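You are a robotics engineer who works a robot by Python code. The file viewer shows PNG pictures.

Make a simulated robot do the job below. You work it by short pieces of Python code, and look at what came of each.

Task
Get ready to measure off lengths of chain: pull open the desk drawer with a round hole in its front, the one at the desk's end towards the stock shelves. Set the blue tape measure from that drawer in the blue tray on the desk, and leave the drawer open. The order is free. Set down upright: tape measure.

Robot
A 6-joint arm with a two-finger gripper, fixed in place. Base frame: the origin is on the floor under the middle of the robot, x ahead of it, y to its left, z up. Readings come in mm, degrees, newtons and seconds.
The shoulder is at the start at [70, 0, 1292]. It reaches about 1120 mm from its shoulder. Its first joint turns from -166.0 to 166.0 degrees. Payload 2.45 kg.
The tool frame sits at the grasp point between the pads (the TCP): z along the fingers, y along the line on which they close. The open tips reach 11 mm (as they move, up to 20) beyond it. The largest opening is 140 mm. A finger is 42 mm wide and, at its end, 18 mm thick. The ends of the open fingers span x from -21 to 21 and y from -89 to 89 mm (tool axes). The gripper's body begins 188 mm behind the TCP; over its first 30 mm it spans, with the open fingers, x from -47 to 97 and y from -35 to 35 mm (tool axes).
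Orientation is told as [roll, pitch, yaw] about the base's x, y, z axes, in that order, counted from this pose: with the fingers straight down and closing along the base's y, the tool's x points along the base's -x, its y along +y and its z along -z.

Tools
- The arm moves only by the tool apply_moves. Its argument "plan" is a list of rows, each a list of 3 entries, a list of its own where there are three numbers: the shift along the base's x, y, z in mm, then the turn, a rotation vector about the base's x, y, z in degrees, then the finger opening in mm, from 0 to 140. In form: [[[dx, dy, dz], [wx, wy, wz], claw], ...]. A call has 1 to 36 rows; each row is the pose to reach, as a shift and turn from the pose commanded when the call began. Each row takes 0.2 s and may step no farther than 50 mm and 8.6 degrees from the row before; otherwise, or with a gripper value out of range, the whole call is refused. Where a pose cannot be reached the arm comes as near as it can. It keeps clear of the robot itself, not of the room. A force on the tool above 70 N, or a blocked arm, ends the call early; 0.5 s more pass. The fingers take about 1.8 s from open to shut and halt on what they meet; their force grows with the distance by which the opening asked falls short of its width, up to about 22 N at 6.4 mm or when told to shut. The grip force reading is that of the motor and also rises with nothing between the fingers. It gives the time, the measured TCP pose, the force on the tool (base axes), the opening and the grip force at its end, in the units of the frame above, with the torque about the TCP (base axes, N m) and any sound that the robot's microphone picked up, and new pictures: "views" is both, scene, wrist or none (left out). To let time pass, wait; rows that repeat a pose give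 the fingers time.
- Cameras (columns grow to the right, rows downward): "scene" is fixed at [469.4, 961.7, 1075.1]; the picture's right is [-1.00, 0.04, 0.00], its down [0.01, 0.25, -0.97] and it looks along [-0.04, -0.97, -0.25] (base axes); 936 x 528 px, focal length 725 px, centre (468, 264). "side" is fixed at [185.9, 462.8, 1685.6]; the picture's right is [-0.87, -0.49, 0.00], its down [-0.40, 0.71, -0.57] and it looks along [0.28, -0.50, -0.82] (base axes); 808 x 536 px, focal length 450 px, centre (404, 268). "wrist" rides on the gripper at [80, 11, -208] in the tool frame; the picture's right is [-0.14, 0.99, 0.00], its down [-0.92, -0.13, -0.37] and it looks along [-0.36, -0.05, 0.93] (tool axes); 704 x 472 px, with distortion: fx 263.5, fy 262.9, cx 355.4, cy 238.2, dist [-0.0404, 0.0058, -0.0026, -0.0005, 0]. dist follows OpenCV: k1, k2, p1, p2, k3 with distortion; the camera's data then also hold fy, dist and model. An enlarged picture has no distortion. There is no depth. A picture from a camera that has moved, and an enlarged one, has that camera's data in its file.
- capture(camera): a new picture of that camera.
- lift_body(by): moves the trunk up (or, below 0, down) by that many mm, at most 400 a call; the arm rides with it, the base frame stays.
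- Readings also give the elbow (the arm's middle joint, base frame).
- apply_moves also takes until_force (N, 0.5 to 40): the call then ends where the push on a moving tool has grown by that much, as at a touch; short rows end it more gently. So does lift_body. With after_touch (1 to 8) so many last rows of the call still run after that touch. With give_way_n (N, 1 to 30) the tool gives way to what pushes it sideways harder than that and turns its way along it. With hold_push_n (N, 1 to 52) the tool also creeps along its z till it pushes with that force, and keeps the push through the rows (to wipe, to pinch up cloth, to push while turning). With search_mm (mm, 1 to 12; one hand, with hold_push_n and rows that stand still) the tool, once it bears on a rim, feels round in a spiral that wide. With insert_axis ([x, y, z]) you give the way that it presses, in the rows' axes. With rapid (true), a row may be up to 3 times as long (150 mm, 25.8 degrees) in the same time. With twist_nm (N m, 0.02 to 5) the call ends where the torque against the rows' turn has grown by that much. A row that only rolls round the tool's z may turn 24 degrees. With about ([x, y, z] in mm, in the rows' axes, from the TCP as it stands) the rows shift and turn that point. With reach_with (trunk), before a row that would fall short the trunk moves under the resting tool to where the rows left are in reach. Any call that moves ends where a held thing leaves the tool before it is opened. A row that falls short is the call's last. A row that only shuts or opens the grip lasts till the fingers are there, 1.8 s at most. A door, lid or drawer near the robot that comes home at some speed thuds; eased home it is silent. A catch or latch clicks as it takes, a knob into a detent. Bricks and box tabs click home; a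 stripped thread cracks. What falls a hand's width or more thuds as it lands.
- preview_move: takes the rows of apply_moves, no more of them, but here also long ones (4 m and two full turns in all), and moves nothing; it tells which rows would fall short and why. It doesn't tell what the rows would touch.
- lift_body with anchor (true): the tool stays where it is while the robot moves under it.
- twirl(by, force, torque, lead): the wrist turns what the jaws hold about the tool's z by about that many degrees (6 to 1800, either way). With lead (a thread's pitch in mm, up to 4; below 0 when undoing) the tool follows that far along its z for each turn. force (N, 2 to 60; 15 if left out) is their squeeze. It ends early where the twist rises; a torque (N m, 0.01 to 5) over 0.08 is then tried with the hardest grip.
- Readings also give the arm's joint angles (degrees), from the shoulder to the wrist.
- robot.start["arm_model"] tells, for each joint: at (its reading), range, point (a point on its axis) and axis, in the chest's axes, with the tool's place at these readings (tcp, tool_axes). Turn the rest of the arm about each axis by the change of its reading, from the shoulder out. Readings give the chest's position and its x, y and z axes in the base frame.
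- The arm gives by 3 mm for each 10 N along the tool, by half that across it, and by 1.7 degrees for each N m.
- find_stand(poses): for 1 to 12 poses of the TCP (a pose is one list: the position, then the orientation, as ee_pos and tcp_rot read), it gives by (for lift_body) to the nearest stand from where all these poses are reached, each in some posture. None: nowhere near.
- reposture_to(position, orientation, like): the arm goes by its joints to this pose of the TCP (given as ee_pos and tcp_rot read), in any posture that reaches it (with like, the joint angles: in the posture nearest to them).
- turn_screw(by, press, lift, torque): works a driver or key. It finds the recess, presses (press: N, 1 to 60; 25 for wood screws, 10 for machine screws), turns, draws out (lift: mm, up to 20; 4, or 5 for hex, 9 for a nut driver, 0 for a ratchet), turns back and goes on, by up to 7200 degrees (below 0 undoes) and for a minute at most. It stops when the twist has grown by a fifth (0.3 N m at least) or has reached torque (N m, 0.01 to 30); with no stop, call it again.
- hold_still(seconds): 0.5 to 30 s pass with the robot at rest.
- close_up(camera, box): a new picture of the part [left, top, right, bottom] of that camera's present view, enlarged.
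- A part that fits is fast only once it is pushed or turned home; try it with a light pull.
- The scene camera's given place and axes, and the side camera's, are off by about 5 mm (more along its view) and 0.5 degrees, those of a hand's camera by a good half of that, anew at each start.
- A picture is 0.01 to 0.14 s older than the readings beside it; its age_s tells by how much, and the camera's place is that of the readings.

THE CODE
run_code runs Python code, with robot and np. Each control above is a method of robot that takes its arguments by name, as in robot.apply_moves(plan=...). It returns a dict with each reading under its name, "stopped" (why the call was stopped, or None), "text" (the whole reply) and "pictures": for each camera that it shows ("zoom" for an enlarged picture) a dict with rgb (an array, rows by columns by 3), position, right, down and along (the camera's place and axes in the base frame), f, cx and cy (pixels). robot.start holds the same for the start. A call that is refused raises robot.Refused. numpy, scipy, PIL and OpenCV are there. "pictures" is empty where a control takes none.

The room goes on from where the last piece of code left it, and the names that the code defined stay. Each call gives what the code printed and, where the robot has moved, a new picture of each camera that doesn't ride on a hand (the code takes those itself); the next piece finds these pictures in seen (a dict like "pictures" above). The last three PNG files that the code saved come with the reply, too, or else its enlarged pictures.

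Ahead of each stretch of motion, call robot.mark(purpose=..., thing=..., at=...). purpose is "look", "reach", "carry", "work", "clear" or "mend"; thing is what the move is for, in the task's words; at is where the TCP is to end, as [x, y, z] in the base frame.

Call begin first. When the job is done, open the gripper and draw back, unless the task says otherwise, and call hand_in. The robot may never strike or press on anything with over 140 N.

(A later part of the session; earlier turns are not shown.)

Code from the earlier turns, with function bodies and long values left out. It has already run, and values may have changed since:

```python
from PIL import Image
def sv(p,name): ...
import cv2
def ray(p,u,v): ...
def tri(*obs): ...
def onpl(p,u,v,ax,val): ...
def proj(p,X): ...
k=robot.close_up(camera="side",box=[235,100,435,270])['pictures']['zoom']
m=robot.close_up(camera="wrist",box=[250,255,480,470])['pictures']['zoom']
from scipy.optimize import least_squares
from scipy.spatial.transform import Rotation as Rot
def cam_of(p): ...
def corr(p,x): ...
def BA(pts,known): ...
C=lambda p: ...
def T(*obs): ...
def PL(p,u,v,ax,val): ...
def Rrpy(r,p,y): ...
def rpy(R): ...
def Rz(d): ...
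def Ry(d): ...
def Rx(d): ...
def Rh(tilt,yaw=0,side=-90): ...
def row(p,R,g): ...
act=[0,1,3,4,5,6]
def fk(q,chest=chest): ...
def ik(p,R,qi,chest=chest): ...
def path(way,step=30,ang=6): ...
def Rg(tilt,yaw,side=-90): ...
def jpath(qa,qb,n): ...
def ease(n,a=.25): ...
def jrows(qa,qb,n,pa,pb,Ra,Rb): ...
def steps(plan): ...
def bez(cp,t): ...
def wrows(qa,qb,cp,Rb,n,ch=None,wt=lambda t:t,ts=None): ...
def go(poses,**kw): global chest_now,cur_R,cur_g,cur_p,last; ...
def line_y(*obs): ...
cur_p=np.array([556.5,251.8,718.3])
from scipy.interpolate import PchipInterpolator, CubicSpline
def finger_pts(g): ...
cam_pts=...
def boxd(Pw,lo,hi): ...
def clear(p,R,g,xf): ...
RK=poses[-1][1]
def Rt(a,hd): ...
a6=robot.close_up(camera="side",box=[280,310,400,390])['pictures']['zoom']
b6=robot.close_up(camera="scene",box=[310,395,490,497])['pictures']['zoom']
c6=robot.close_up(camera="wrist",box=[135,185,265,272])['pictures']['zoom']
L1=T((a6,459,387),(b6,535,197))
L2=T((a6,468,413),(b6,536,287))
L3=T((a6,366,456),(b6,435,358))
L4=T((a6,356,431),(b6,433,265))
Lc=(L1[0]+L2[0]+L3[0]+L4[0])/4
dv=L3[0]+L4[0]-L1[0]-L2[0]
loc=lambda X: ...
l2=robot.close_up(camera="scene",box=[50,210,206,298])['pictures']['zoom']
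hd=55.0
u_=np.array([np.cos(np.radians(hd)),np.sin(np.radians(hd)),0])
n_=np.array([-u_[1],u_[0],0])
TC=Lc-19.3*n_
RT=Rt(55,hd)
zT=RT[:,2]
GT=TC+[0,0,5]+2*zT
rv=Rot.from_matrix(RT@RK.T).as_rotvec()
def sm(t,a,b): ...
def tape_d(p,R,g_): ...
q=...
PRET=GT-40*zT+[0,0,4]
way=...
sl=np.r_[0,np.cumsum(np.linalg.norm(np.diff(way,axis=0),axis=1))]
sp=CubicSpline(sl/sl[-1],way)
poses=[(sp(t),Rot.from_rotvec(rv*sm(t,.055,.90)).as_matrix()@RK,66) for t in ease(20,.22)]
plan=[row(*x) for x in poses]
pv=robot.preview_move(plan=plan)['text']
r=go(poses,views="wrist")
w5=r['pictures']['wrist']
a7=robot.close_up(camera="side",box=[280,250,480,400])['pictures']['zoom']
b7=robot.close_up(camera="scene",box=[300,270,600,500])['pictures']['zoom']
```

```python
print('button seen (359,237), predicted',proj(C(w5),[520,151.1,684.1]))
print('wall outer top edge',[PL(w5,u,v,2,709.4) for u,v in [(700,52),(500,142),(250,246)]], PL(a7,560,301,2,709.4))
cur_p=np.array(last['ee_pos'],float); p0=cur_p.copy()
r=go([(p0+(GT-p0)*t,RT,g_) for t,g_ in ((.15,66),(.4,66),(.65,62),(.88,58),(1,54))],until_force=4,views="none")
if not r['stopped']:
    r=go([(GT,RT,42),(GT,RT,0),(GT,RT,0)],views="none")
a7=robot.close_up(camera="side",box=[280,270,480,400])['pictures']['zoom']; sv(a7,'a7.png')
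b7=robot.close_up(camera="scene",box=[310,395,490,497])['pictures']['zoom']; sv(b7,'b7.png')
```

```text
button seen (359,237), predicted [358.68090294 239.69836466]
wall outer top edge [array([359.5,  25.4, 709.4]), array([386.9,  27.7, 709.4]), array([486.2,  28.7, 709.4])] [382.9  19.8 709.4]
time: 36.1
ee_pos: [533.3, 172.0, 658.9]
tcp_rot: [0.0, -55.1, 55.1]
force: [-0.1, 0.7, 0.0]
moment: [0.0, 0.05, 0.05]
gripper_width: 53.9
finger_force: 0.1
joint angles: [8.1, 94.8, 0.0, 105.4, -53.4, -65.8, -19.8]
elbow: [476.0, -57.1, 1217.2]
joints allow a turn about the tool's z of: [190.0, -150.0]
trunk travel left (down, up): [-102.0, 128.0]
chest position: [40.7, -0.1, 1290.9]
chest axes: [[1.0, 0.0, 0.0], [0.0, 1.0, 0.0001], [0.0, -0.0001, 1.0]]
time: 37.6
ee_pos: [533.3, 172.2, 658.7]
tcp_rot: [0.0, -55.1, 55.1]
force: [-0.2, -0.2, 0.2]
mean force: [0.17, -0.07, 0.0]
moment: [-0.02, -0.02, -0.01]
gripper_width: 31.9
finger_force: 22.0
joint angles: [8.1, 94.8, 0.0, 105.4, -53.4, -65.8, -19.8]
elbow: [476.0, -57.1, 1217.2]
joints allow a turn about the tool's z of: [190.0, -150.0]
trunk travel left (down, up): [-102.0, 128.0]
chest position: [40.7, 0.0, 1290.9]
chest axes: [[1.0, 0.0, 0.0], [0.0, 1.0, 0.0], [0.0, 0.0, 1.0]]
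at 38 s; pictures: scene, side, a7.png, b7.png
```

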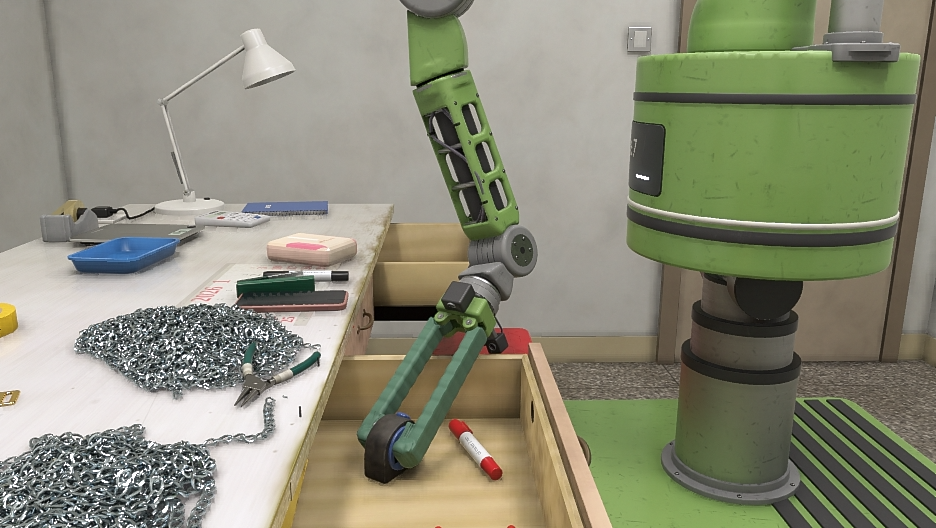

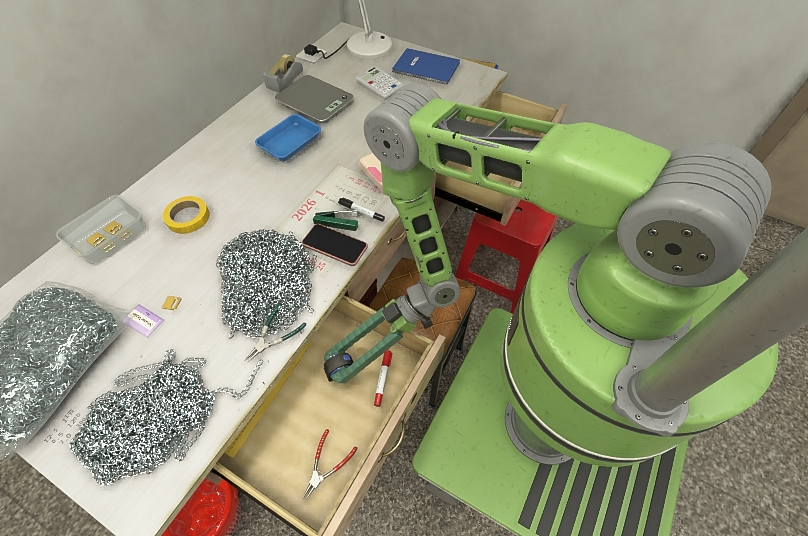

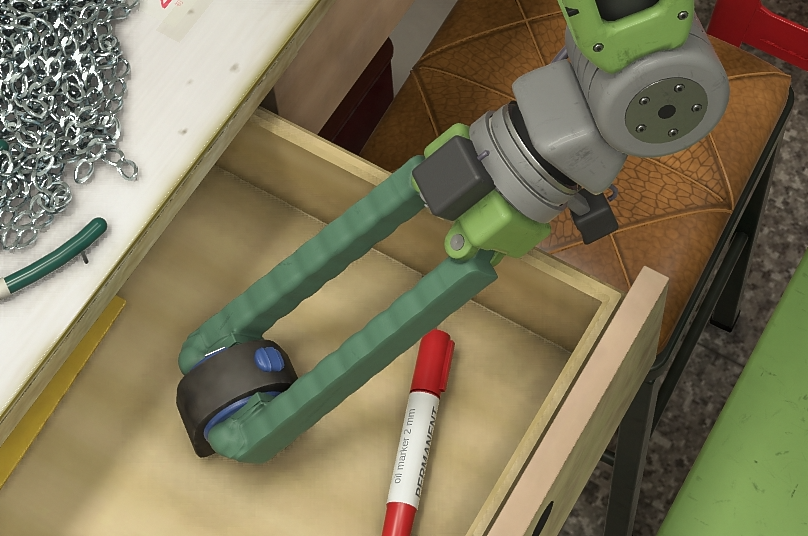

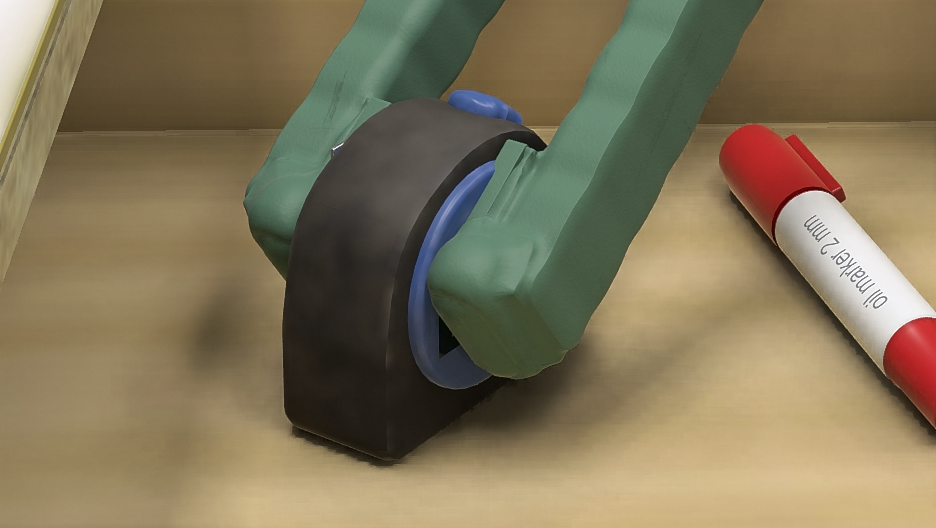

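```python
edges={'far':[(k,165,116),(k,255,53),(l2,150,259),(l2,370,180)],'near':[(k,350,102),(k,255,173),(l2,560,276),(l2,760,191),(m,180,404),(m,285,404)],
 'plus':[(k,162,144),(k,222,181),(l2,160,292),(l2,420,298),(m,309,430),(m,310,465)],'minus':[(k,292,47),(k,350,77),(l2,500,163),(l2,720,168)]}
def resid(v):
    cx,cy,th,hw,hl,z=v; e1=np.array([np.cos(th),np.sin(th)]); e2=np.array([-e1[1],e1[0]]); out=[]
    for nm,(e_,h_,t_) in dict(far=(e1,hw,e2),near=(-e1,hw,e2),plus=(e2,hl,e1),minus=(-e2,hl,e1)).items():
        A=np.r_[np.array([cx,cy])+e_*h_,z]; t3=np.r_[t_,0]
        for p,u,vv in edges[nm]:
            o,d=ray(C(p),u,vv); nn=np.cross(d,t3); out.append((A-o)@nn/np.linalg.norm(nn))
    return out
s_=least_squares(resid,[1038,-331,-.14,62,90,788]); print(s_.x.round(2),np.degrees(s_.x[2]),np.round(s_.fun,1))
tr=s_.x; e1=np.array([np.cos(tr[2]),np.sin(tr[2]),0]); e2=np.array([-e1[1],e1[0],0])
PLC=np.array([tr[0],tr[1],802.])+8*e2+0*e1
hdP=np.degrees(np.arctan2(PLC[1],PLC[0]-70.7)); print(PLC,hdP)
cur_p=np.array([533.6,172,658.8])
way=np.array([cur_p,[531,169,700],[528,162,760],[536,145,830],[580,100,892],[690,-10,932],[830,-150,942],[950,-257,936],[PLC[0],PLC[1],922]])
sl=np.r_[0,np.cumsum(np.linalg.norm(np.diff(way,axis=0),axis=1))]; sp=CubicSpline(sl/sl[-1],way); print(sl.round(0))
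az=lambda p:np.degrees(np.arctan2(p[1],p[0]-70.7))
poses=[]
for t in ease(34,.25):
    p=sp(t); w=sm(t,.10,.80); poses.append((p,Rt(55,55*(1-w)+az(p)*w),0))
q=np.array(last['joint angles'])
for p,R,g_ in poses:
    q,er=ik(p,R,q); print(p.round(0),q[act].round(0),{k_:round(v) for k_,v in clear(p,R,32,333).items() if k_ in('side','desk','front')})
plan=[row(*x) for x in poses]; print(steps(plan)); print(robot.preview_move(plan=plan+[row([PLC[0],PLC[1],892],poses[-1][1],0)])['text'])
```

```text
[1038.15 -332.08   -0.14   64.67   90.05  789.11] -7.746052626071992 [ 0.5  0.  -0.8 -0.2 -1.3 -1.2 -0.6  0.2  1.8  2.  -1.   0.4 -0.4 -0.6  0.3  0.5  0.2 -0.4  0.4  0.4]
[1039.22577971 -324.15476564  802.        ] -18.504818488700877
[  0.  41. 102. 174. 263. 423. 622. 782. 895.]
[533. 172. 661.] [  8.  94. 106. -53. -66. -20.] {'front': 30, 'side': 15, 'desk': 57}
[533. 171. 667.] [  8.  94. 107. -53. -66. -20.] {'front': 30, 'side': 15, 'desk': 54}
[533. 171. 677.] [  8.  92. 109. -53. -66. -20.] {'front': 30, 'side': 17, 'desk': 47}
[532. 170. 692.] [  8.  90. 111. -53. -66. -21.] {'front': 33, 'side': 26, 'desk': 36}
[530. 168. 710.] [  9.  88. 114. -53. -66. -21.] {'front': 40, 'side': 43, 'desk': 23}
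[529. 166. 733.] [  9.  85. 117. -53. -67. -21.] {'front': 56, 'side': 64, 'desk': 21}
[528. 162. 759.] [ 10.  81. 121. -54. -66. -22.] {'front': 80, 'side': 91, 'desk': 25}
[529. 157. 790.] [ 11.  77. 125. -54. -66. -21.] {'front': 109, 'side': 111, 'desk': 36}
[534. 148. 823.] [ 12.  72. 128. -55. -65. -20.] {'front': 142, 'side': 125, 'desk': 48}
[546. 134. 853.] [ 13.  67. 130. -56. -64. -18.] {'front': 174, 'side': 140, 'desk': 68}
[564. 115. 877.] [ 14.  63. 131. -56. -62. -15.] {'front': 202, 'side': 153, 'desk': 88}
[586.  94. 897.] [ 16.  60. 131. -56. -61. -11.] {'front': 226, 'side': 164, 'desk': 107}
[609.  72. 910.] [ 17.  58. 131. -54. -60.  -8.] {'front': 245, 'side': 174, 'desk': 121}
[633.  48. 920.] [ 17.  56. 130. -52. -58.  -5.] {'front': 261, 'side': 182, 'desk': 130}
[657.  23. 927.] [ 18.  55. 128. -48. -57.  -3.] {'front': 274, 'side': 189, 'desk': 137}
[682.  -2. 931.] [ 17.  55. 127. -43. -56.  -1.] {'front': 286, 'side': 193, 'desk': 141}
[707. -27. 934.] [ 17.  54. 125. -37. -54.   1.] {'front': 296, 'side': 197, 'desk': 145}
[732. -52. 937.] [ 16.  54. 122. -31. -52.   2.] {'front': 306, 'side': 204, 'desk': 147}
[756. -77. 939.] [ 15.  54. 120. -25. -50.   3.] {'front': 318, 'side': 212, 'desk': 149}
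[ 781. -102.  941.] [ 14.  55. 116. -19. -46.   4.] {'front': 332, 'side': 222, 'desk': 151}
[ 806. -127.  942.] [ 14.  56. 112. -13. -43.   3.] {'front': 349, 'side': 234, 'desk': 152}
[ 831. -151.  942.] [ 13.  57. 107.  -8. -39.   3.] {'front': 368, 'side': 249, 'desk': 152}
[ 857. -175.  942.] [ 13.  59. 102.  -3. -35.   1.] {'front': 390, 'side': 267, 'desk': 152}
[ 882. -199.  941.] [ 14.  61.  96.  -1. -31.   0.] {'front': 414, 'side': 288, 'desk': 151}
[ 909. -222.  940.] [ 15.  63.  89.  -0. -27.   0.] {'front': 439, 'side': 311, 'desk': 150}
[ 935. -245.  938.] [ 16.  66.  82.  -0. -23.   0.] {'front': 465, 'side': 321, 'desk': 148}
[ 959. -264.  935.] [ 17.  69.  74.  -0. -18.   0.] {'front': 489, 'side': 328, 'desk': 145}
[ 980. -281.  932.] [ 17.  72.  67.  -0. -14.   0.] {'front': 510, 'side': 335, 'desk': 143}
[ 998. -294.  930.] [ 18.  75.  60.  -0. -10.   0.] {'front': 527, 'side': 341, 'desk': 140}
[1013. -305.  927.] [18. 78. 54. -0. -7.  0.] {'front': 542, 'side': 345, 'desk': 137}
[1024. -314.  925.] [18. 81. 48. -0. -4.  0.] {'front': 554, 'side': 348, 'desk': 135}
[1033. -320.  923.] [18. 83. 43. -0. -1.  0.] {'front': 562, 'side': 351, 'desk': 134}
[1038. -323.  922.] [18. 85. 40.  1.  1. -1.] {'front': 567, 'side': 352, 'desk': 133}
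[1039. -324.  922.] [19. 85. 39.  0.  1. -0.] {'front': 569, 'side': 353, 'desk': 132}
(np.float64(35.7), np.float64(6.1), np.float64(6.1))
every row is in reach
at 38 s; pictures: scene, side
```

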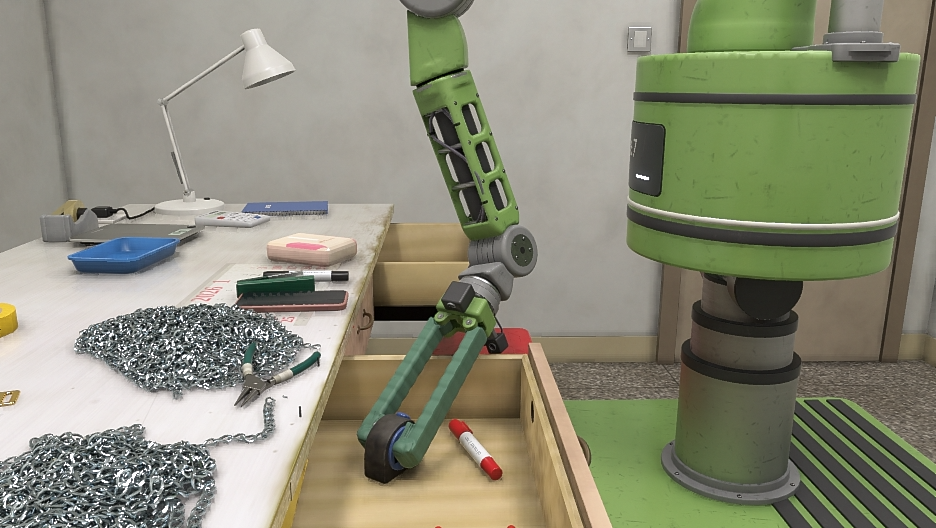

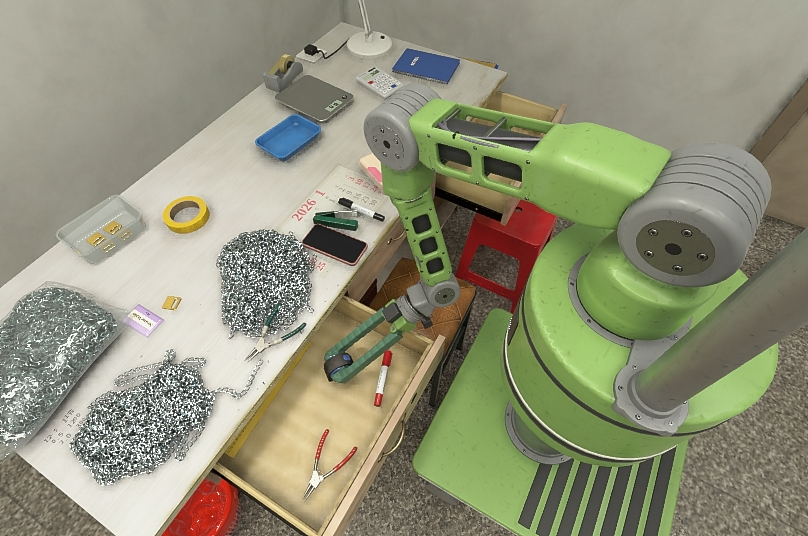

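```python
robot.mark(purpose="carry",thing="blue tape measure to the blue tray",at=PLC.round(1).tolist())
r=go(poses,views="wrist"); RP=poses[-1][1]
w6=r['pictures']['wrist']; sv(w6,'w6.png')
a8=robot.close_up(camera="side",box=[220,60,400,180])['pictures']['zoom']; sv(a8,'a8.png')
b8=robot.close_up(camera="scene",box=[30,130,290,290])['pictures']['zoom']; sv(b8,'b8.png')
```

```text
time: 44.7
ee_pos: [1038.7, -325.4, 921.2]
tcp_rot: [-0.2, -55.1, -18.4]
force: [-0.8, -0.4, -3.2]
moment: [0.01, 0.01, 0.01]
gripper_width: 31.9
finger_force: 22.4
joint angles: [18.5, 85.2, 0.0, 38.7, -5.3, 1.0, 5.2]
elbow: [463.9, -132.7, 1286.1]
joints allow a turn about the tool's z of: [260.0, -270.0]
trunk travel left (down, up): [-102.0, 128.0]
chest position: [40.9, -0.2, 1290.9]
chest axes: [[1.0, 0.0, -0.0002], [0.0, 1.0, 0.0002], [0.0002, -0.0002, 1.0]]
at 45 s; pictures: scene, side, w6.png, a8.png, b8.png
```

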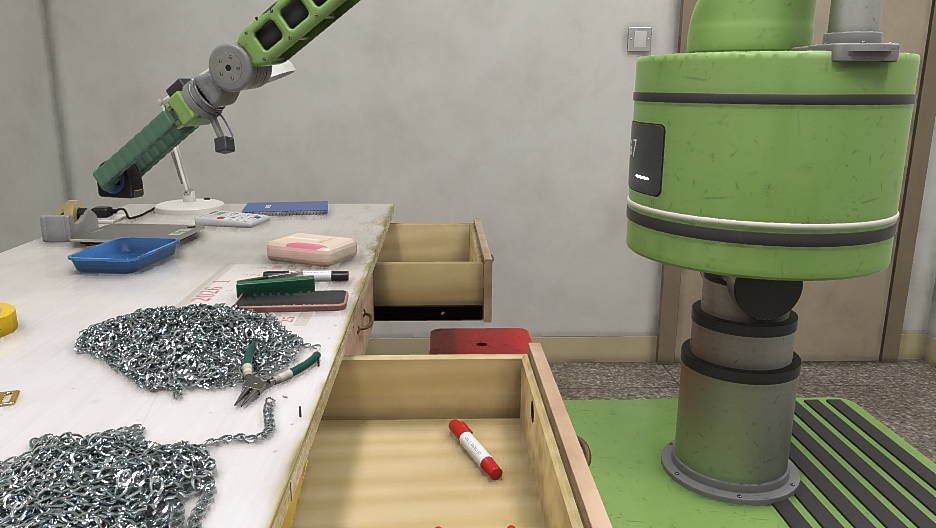

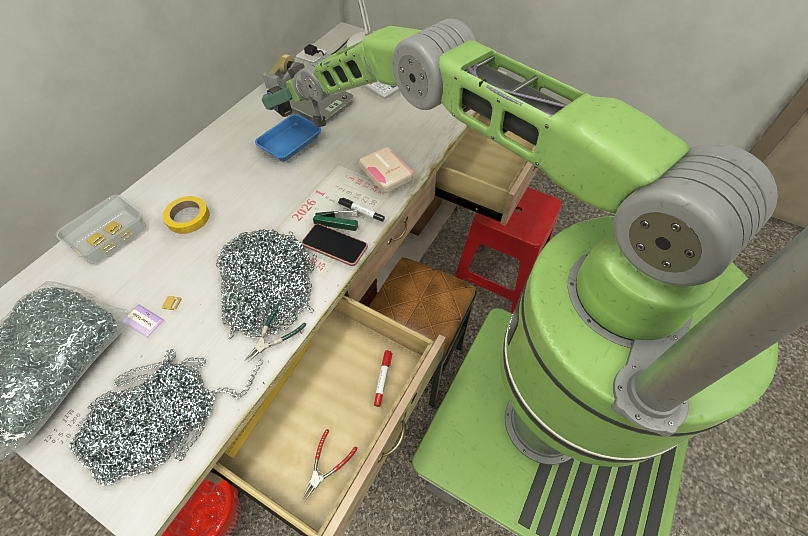

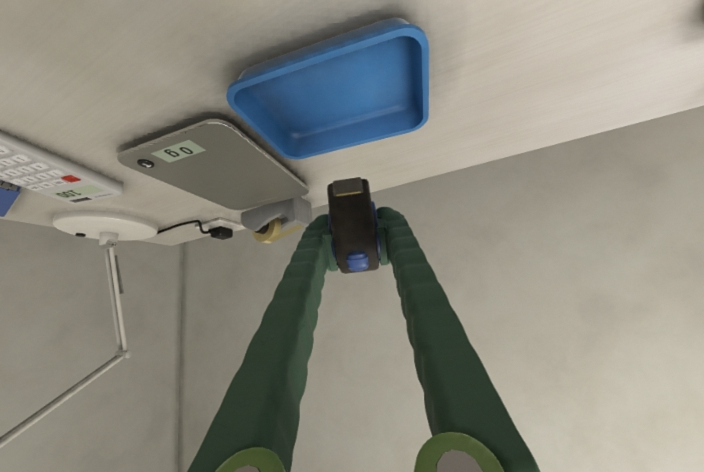

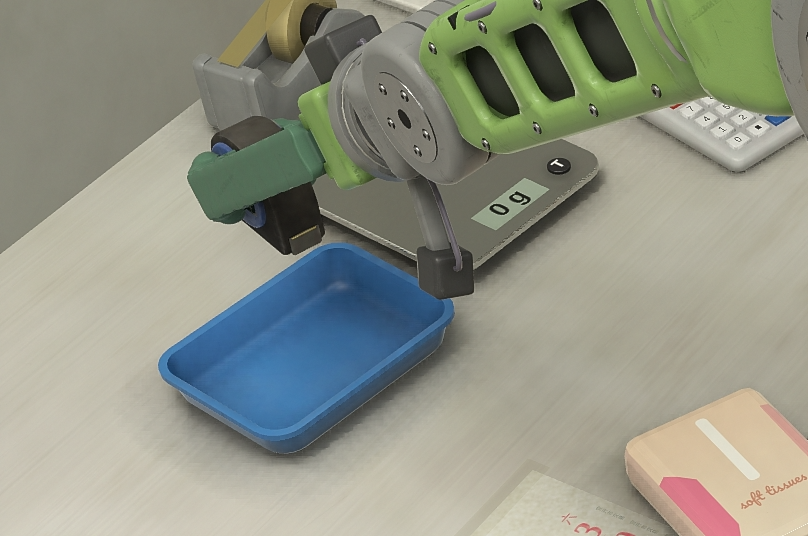

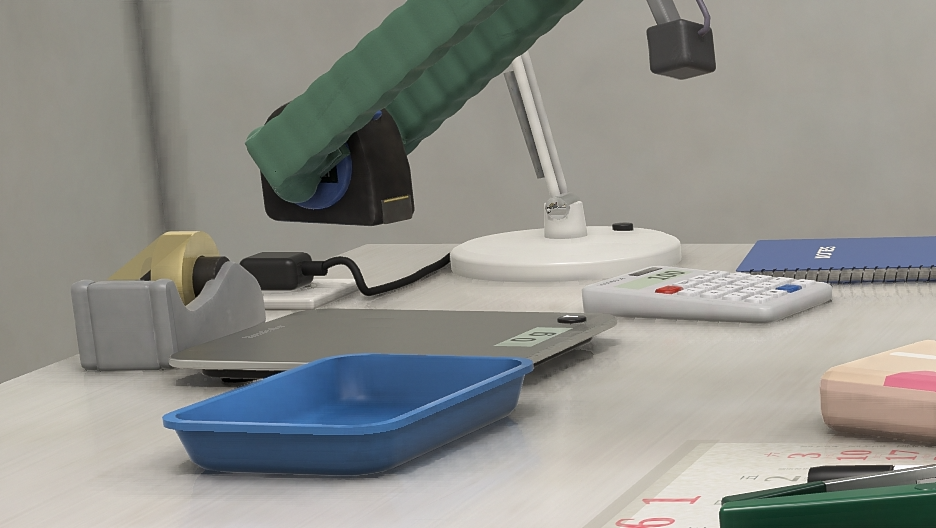

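```python
ee=np.array(last['ee_pos']); uP=np.array([np.cos(np.radians(hdP)),np.sin(np.radians(hdP)),0]); nP=np.array([-uP[1],uP[0],0])
def draw(p,polys,name):
    im=np.ascontiguousarray(p['rgb']).astype(np.uint8).copy()
    for pl,col in polys:
        uv=np.array([proj(C(p),X) for X in pl]); cv2.polylines(im,[np.round(uv*16).astype(np.int32)],True,col,1,cv2.LINE_AA,4)
    Image.fromarray(im).save(name)
foot=lambda z:[np.r_[(ee+su*uP+sn*nP)[:2],z] for su,sn in [(-37,-16),(33,-16),(33,16),(-37,16)]]
rim=[np.r_[tr[:2],tr[5]]+a_*tr[3]*e1+b_*tr[4]*e2 for a_,b_ in [(-1,-1),(1,-1),(1,1),(-1,1)]]
c8=robot.close_up(camera="wrist",box=[160,0,520,290])['pictures']['zoom']
b8=robot.close_up(camera="scene",box=[40,150,220,285])['pictures']['zoom']
for p,nm in ((c8,'c8.png'),(b8,'b8.png')): draw(p,[(foot(763),(255,255,0)),(foot(ee[2]-39.7),(255,0,0)),(rim,(0,255,0))],nm)
```

```text
at 45 s; pictures: c8.png, b8.png
```

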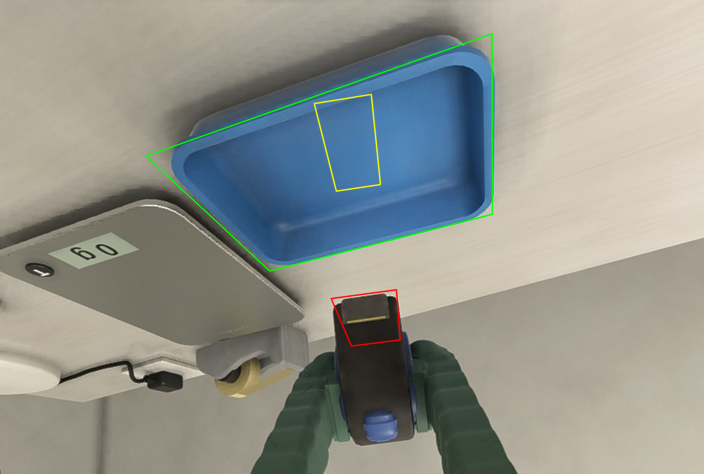

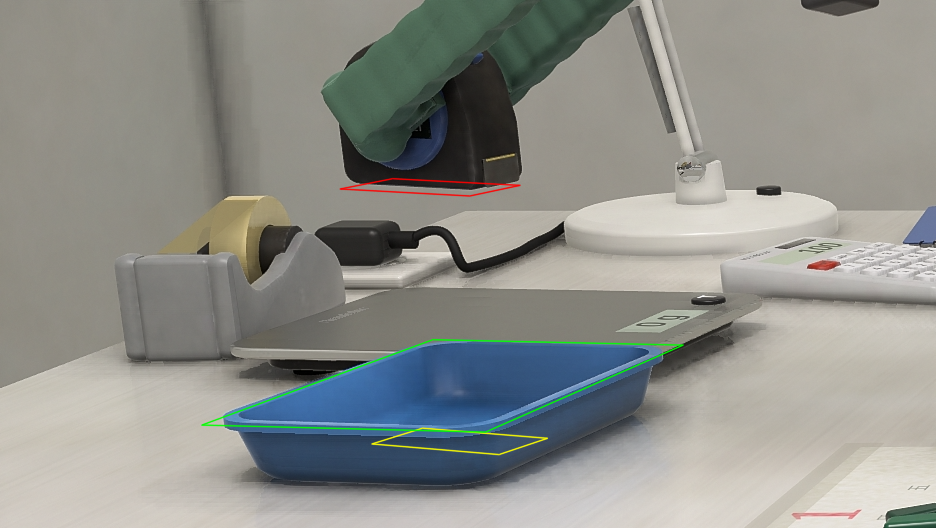

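```python
r=robot.lift_body(by=-100); print(r['text']); last=r
cur_p=cur_p+[0,0,-100]
if not r['stopped'] and abs(r['ee_pos'][2]-821)<5:
    p0=cur_p.copy()
    r=go([(p0+[0,0,-d],RP,0) for d in (4,8,12,15,17,19,21,23,25,27)],until_force=3.5,views="wrist")
    w7=r['pictures']['wrist']; sv(w7,'w7.png')
a8=robot.close_up(camera="side",box=[230,90,350,170])['pictures']['zoom']; sv(a8,'a8.png')
b8=robot.close_up(camera="scene",box=[40,185,220,285])['pictures']['zoom']; sv(b8,'b8.png')
```

```text
time: 46.4
ee_pos: [1038.2, -324.6, 823.1]
tcp_rot: [-0.1, -55.1, -18.5]
force: [1.0, -0.9, -2.8]
moment: [0.01, 0.01, 0.03]
gripper_width: 31.9
finger_force: 21.6
joint angles: [18.5, 85.2, 0.0, 38.5, 1.2, 1.2, -1.3]
elbow: [465.3, -133.9, 1185.5]
trunk travel left (down, up): [-2.0, 228.0]
chest position: [40.9, -0.3, 1191.0]
chest axes: [[1.0, 0.0, -0.0001], [0.0, 1.0, 0.0001], [0.0001, -0.0001, 1.0]]
time: 48.8
ee_pos: [1038.4, -326.4, 802.6]
tcp_rot: [-0.1, -55.1, -18.4]
force: [0.2, -0.2, 0.0]
moment: [-0.03, 0.04, 0.0]
gripper_width: 31.9
finger_force: 21.6
joint angles: [18.6, 88.1, 0.0, 35.6, 6.8, 1.3, -7.0]
elbow: [464.6, -134.6, 1165.1]
joints allow a turn about the tool's z of: [230.0, -230.0]
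trunk travel left (down, up): [-1.0, 229.0]
chest position: [40.8, -0.2, 1190.9]
chest axes: [[1.0, 0.0, 0.0], [0.0, 1.0, 0.0], [0.0, 0.0, 1.0]]
stopped in row 9: the force on the tool changed by as much as was asked; the commanded pose now lies on the row's line, as far along as the tool got
at 49 s; pictures: scene, side, w7.png, a8.png, b8.png
```

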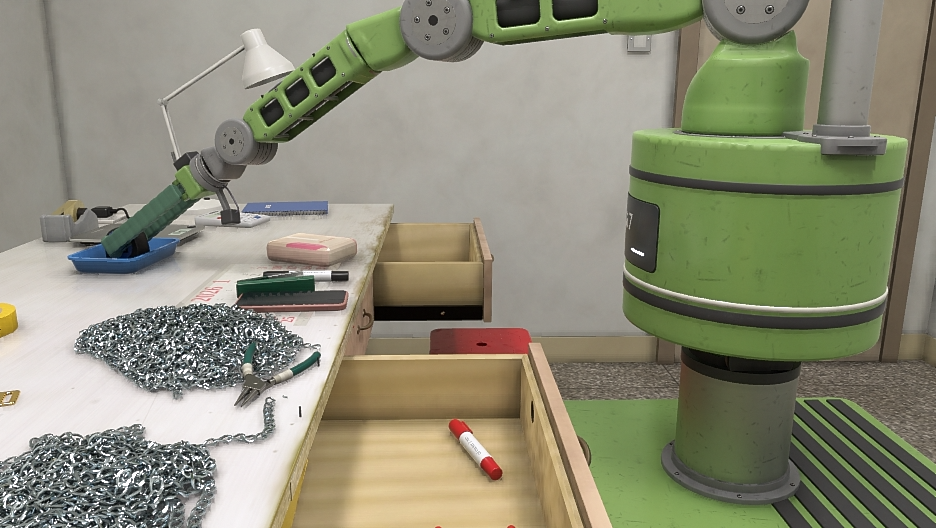

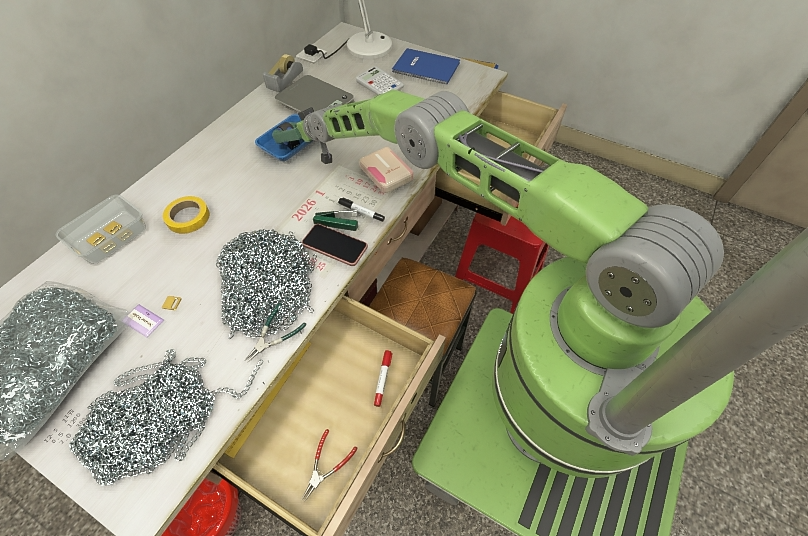

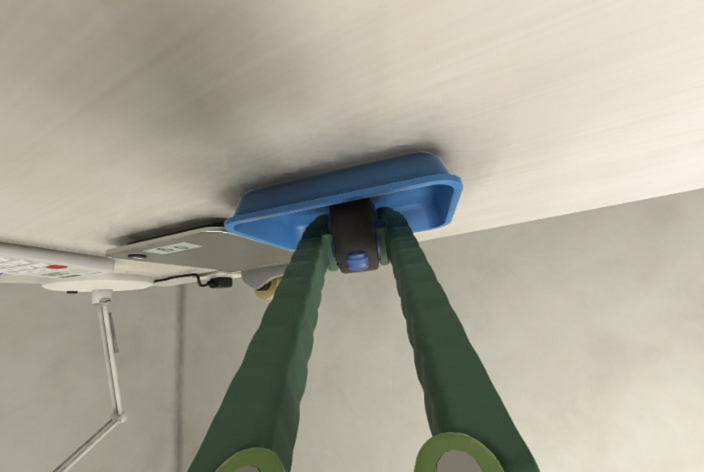

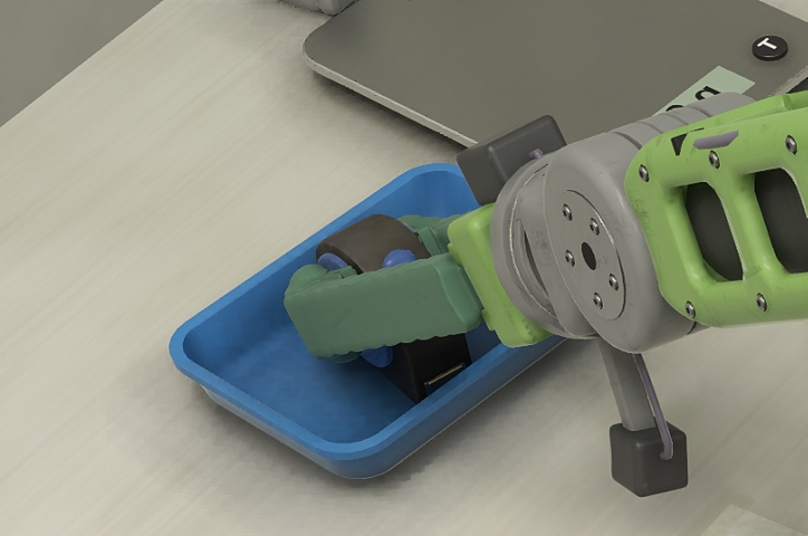

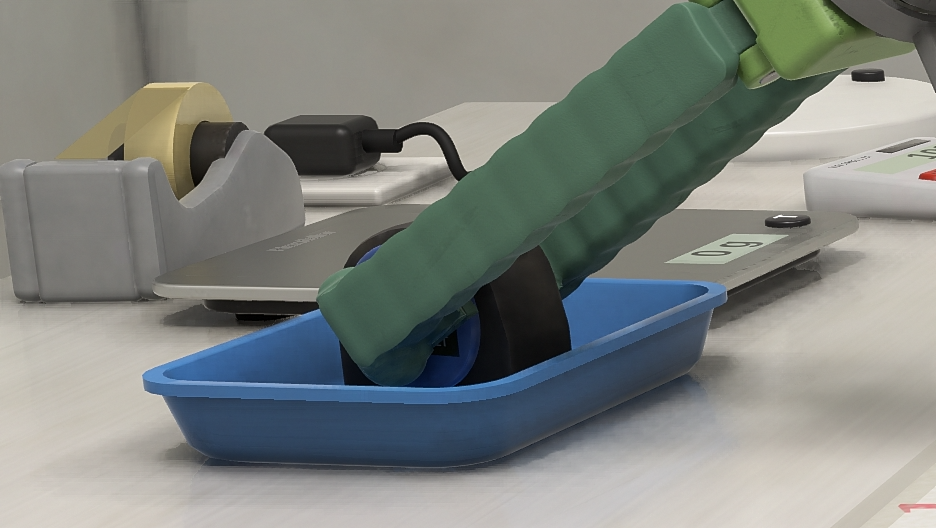

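```python
cur_R=RP; p0=cur_p.copy()
END=p0-uP*130+[0,0,150]
robot.mark(purpose="clear",thing="blue tape measure",at=END.round(1).tolist())
poses=[(p0,RP,56)]+[(bez([p0,p0-uP*35+[0,0,80],END],t),RP,56+(84*sm(t,.35,1))*.4) for t in ease(10,.35)]
print(robot.preview_move(plan=[row(*x) for x in poses])['text'])
r=go(poses,views="wrist")
c9=robot.close_up(camera="wrist",box=[200,40,480,228])['pictures']['zoom']; sv(c9,'c9.png')
a9=robot.close_up(camera="side",box=[230,90,350,170])['pictures']['zoom']; sv(a9,'a9.png')
b9=robot.close_up(camera="scene",box=[40,185,220,285])['pictures']['zoom']; sv(b9,'b9.png')
```

```text
every row is in reach
time: 52.2
ee_pos: [916.9, -283.4, 952.5]
tcp_rot: [-0.5, -55.0, -18.1]
force: [-0.1, -0.1, 0.1]
moment: [0.02, -0.01, 0.02]
gripper_width: 90.2
finger_force: 0.0
joint angles: [18.4, 53.1, 0.0, 87.7, 0.8, -15.8, -1.0]
elbow: [411.8, -115.4, 1408.8]
joints allow a turn about the tool's z of: [170.0, -170.0]
trunk travel left (down, up): [-1.0, 229.0]
chest position: [40.8, -0.1, 1190.9]
chest axes: [[1.0, 0.0, 0.0], [0.0, 1.0, 0.0], [0.0, 0.0, 1.0]]
at 52 s; pictures: scene, side, c9.png, a9.png, b9.png
```

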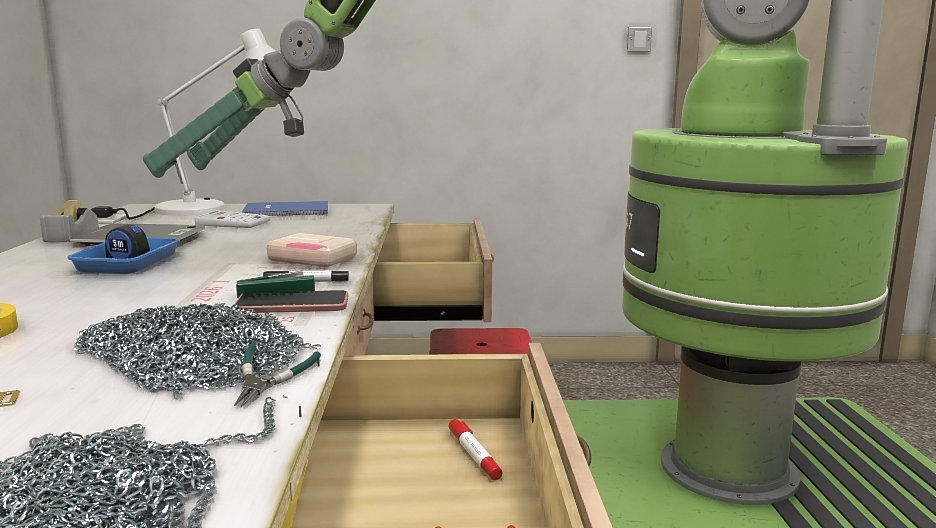

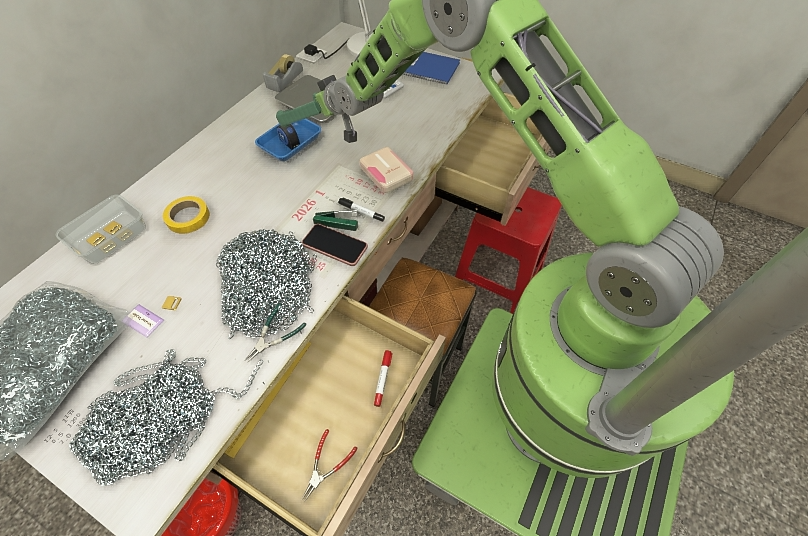

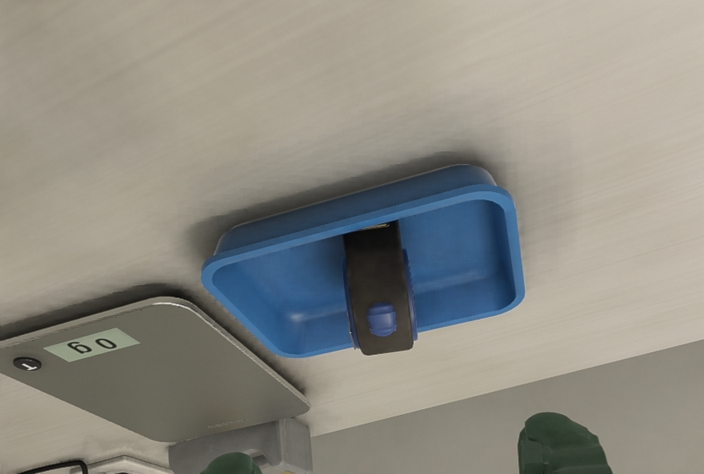

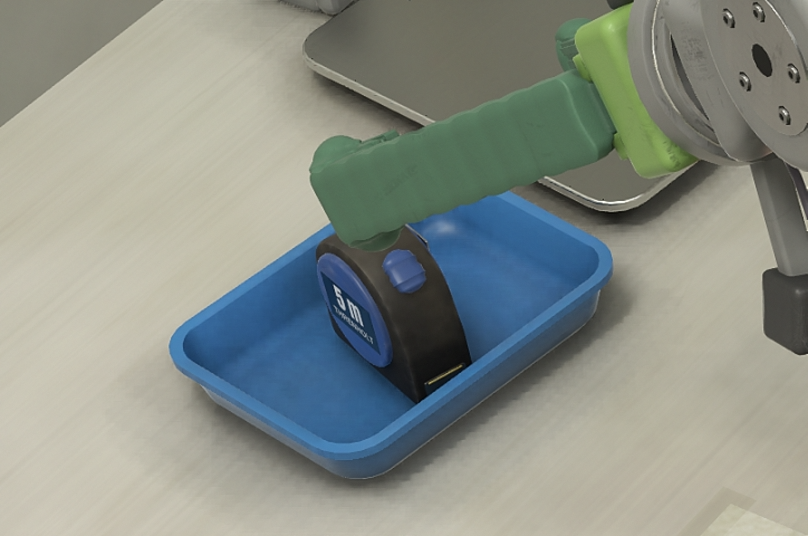

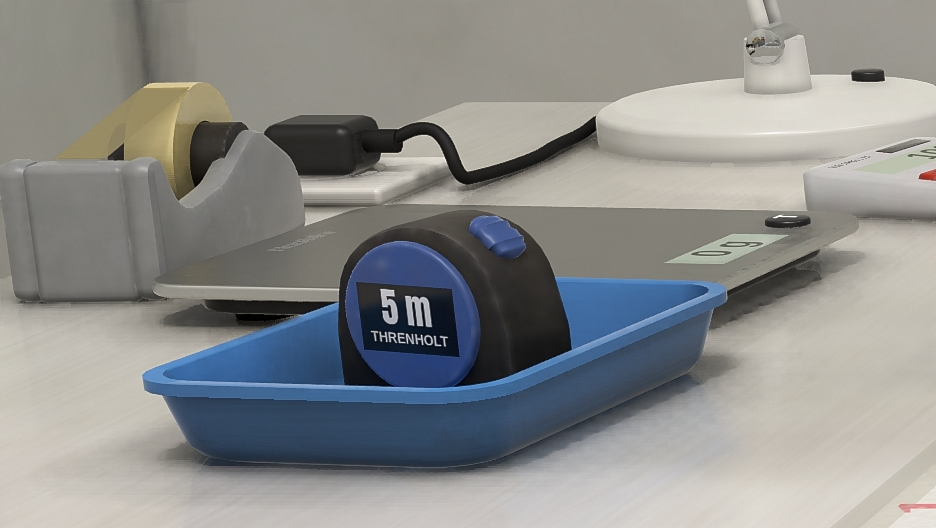

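Request:
hand_in()

```text
Handed in.
```

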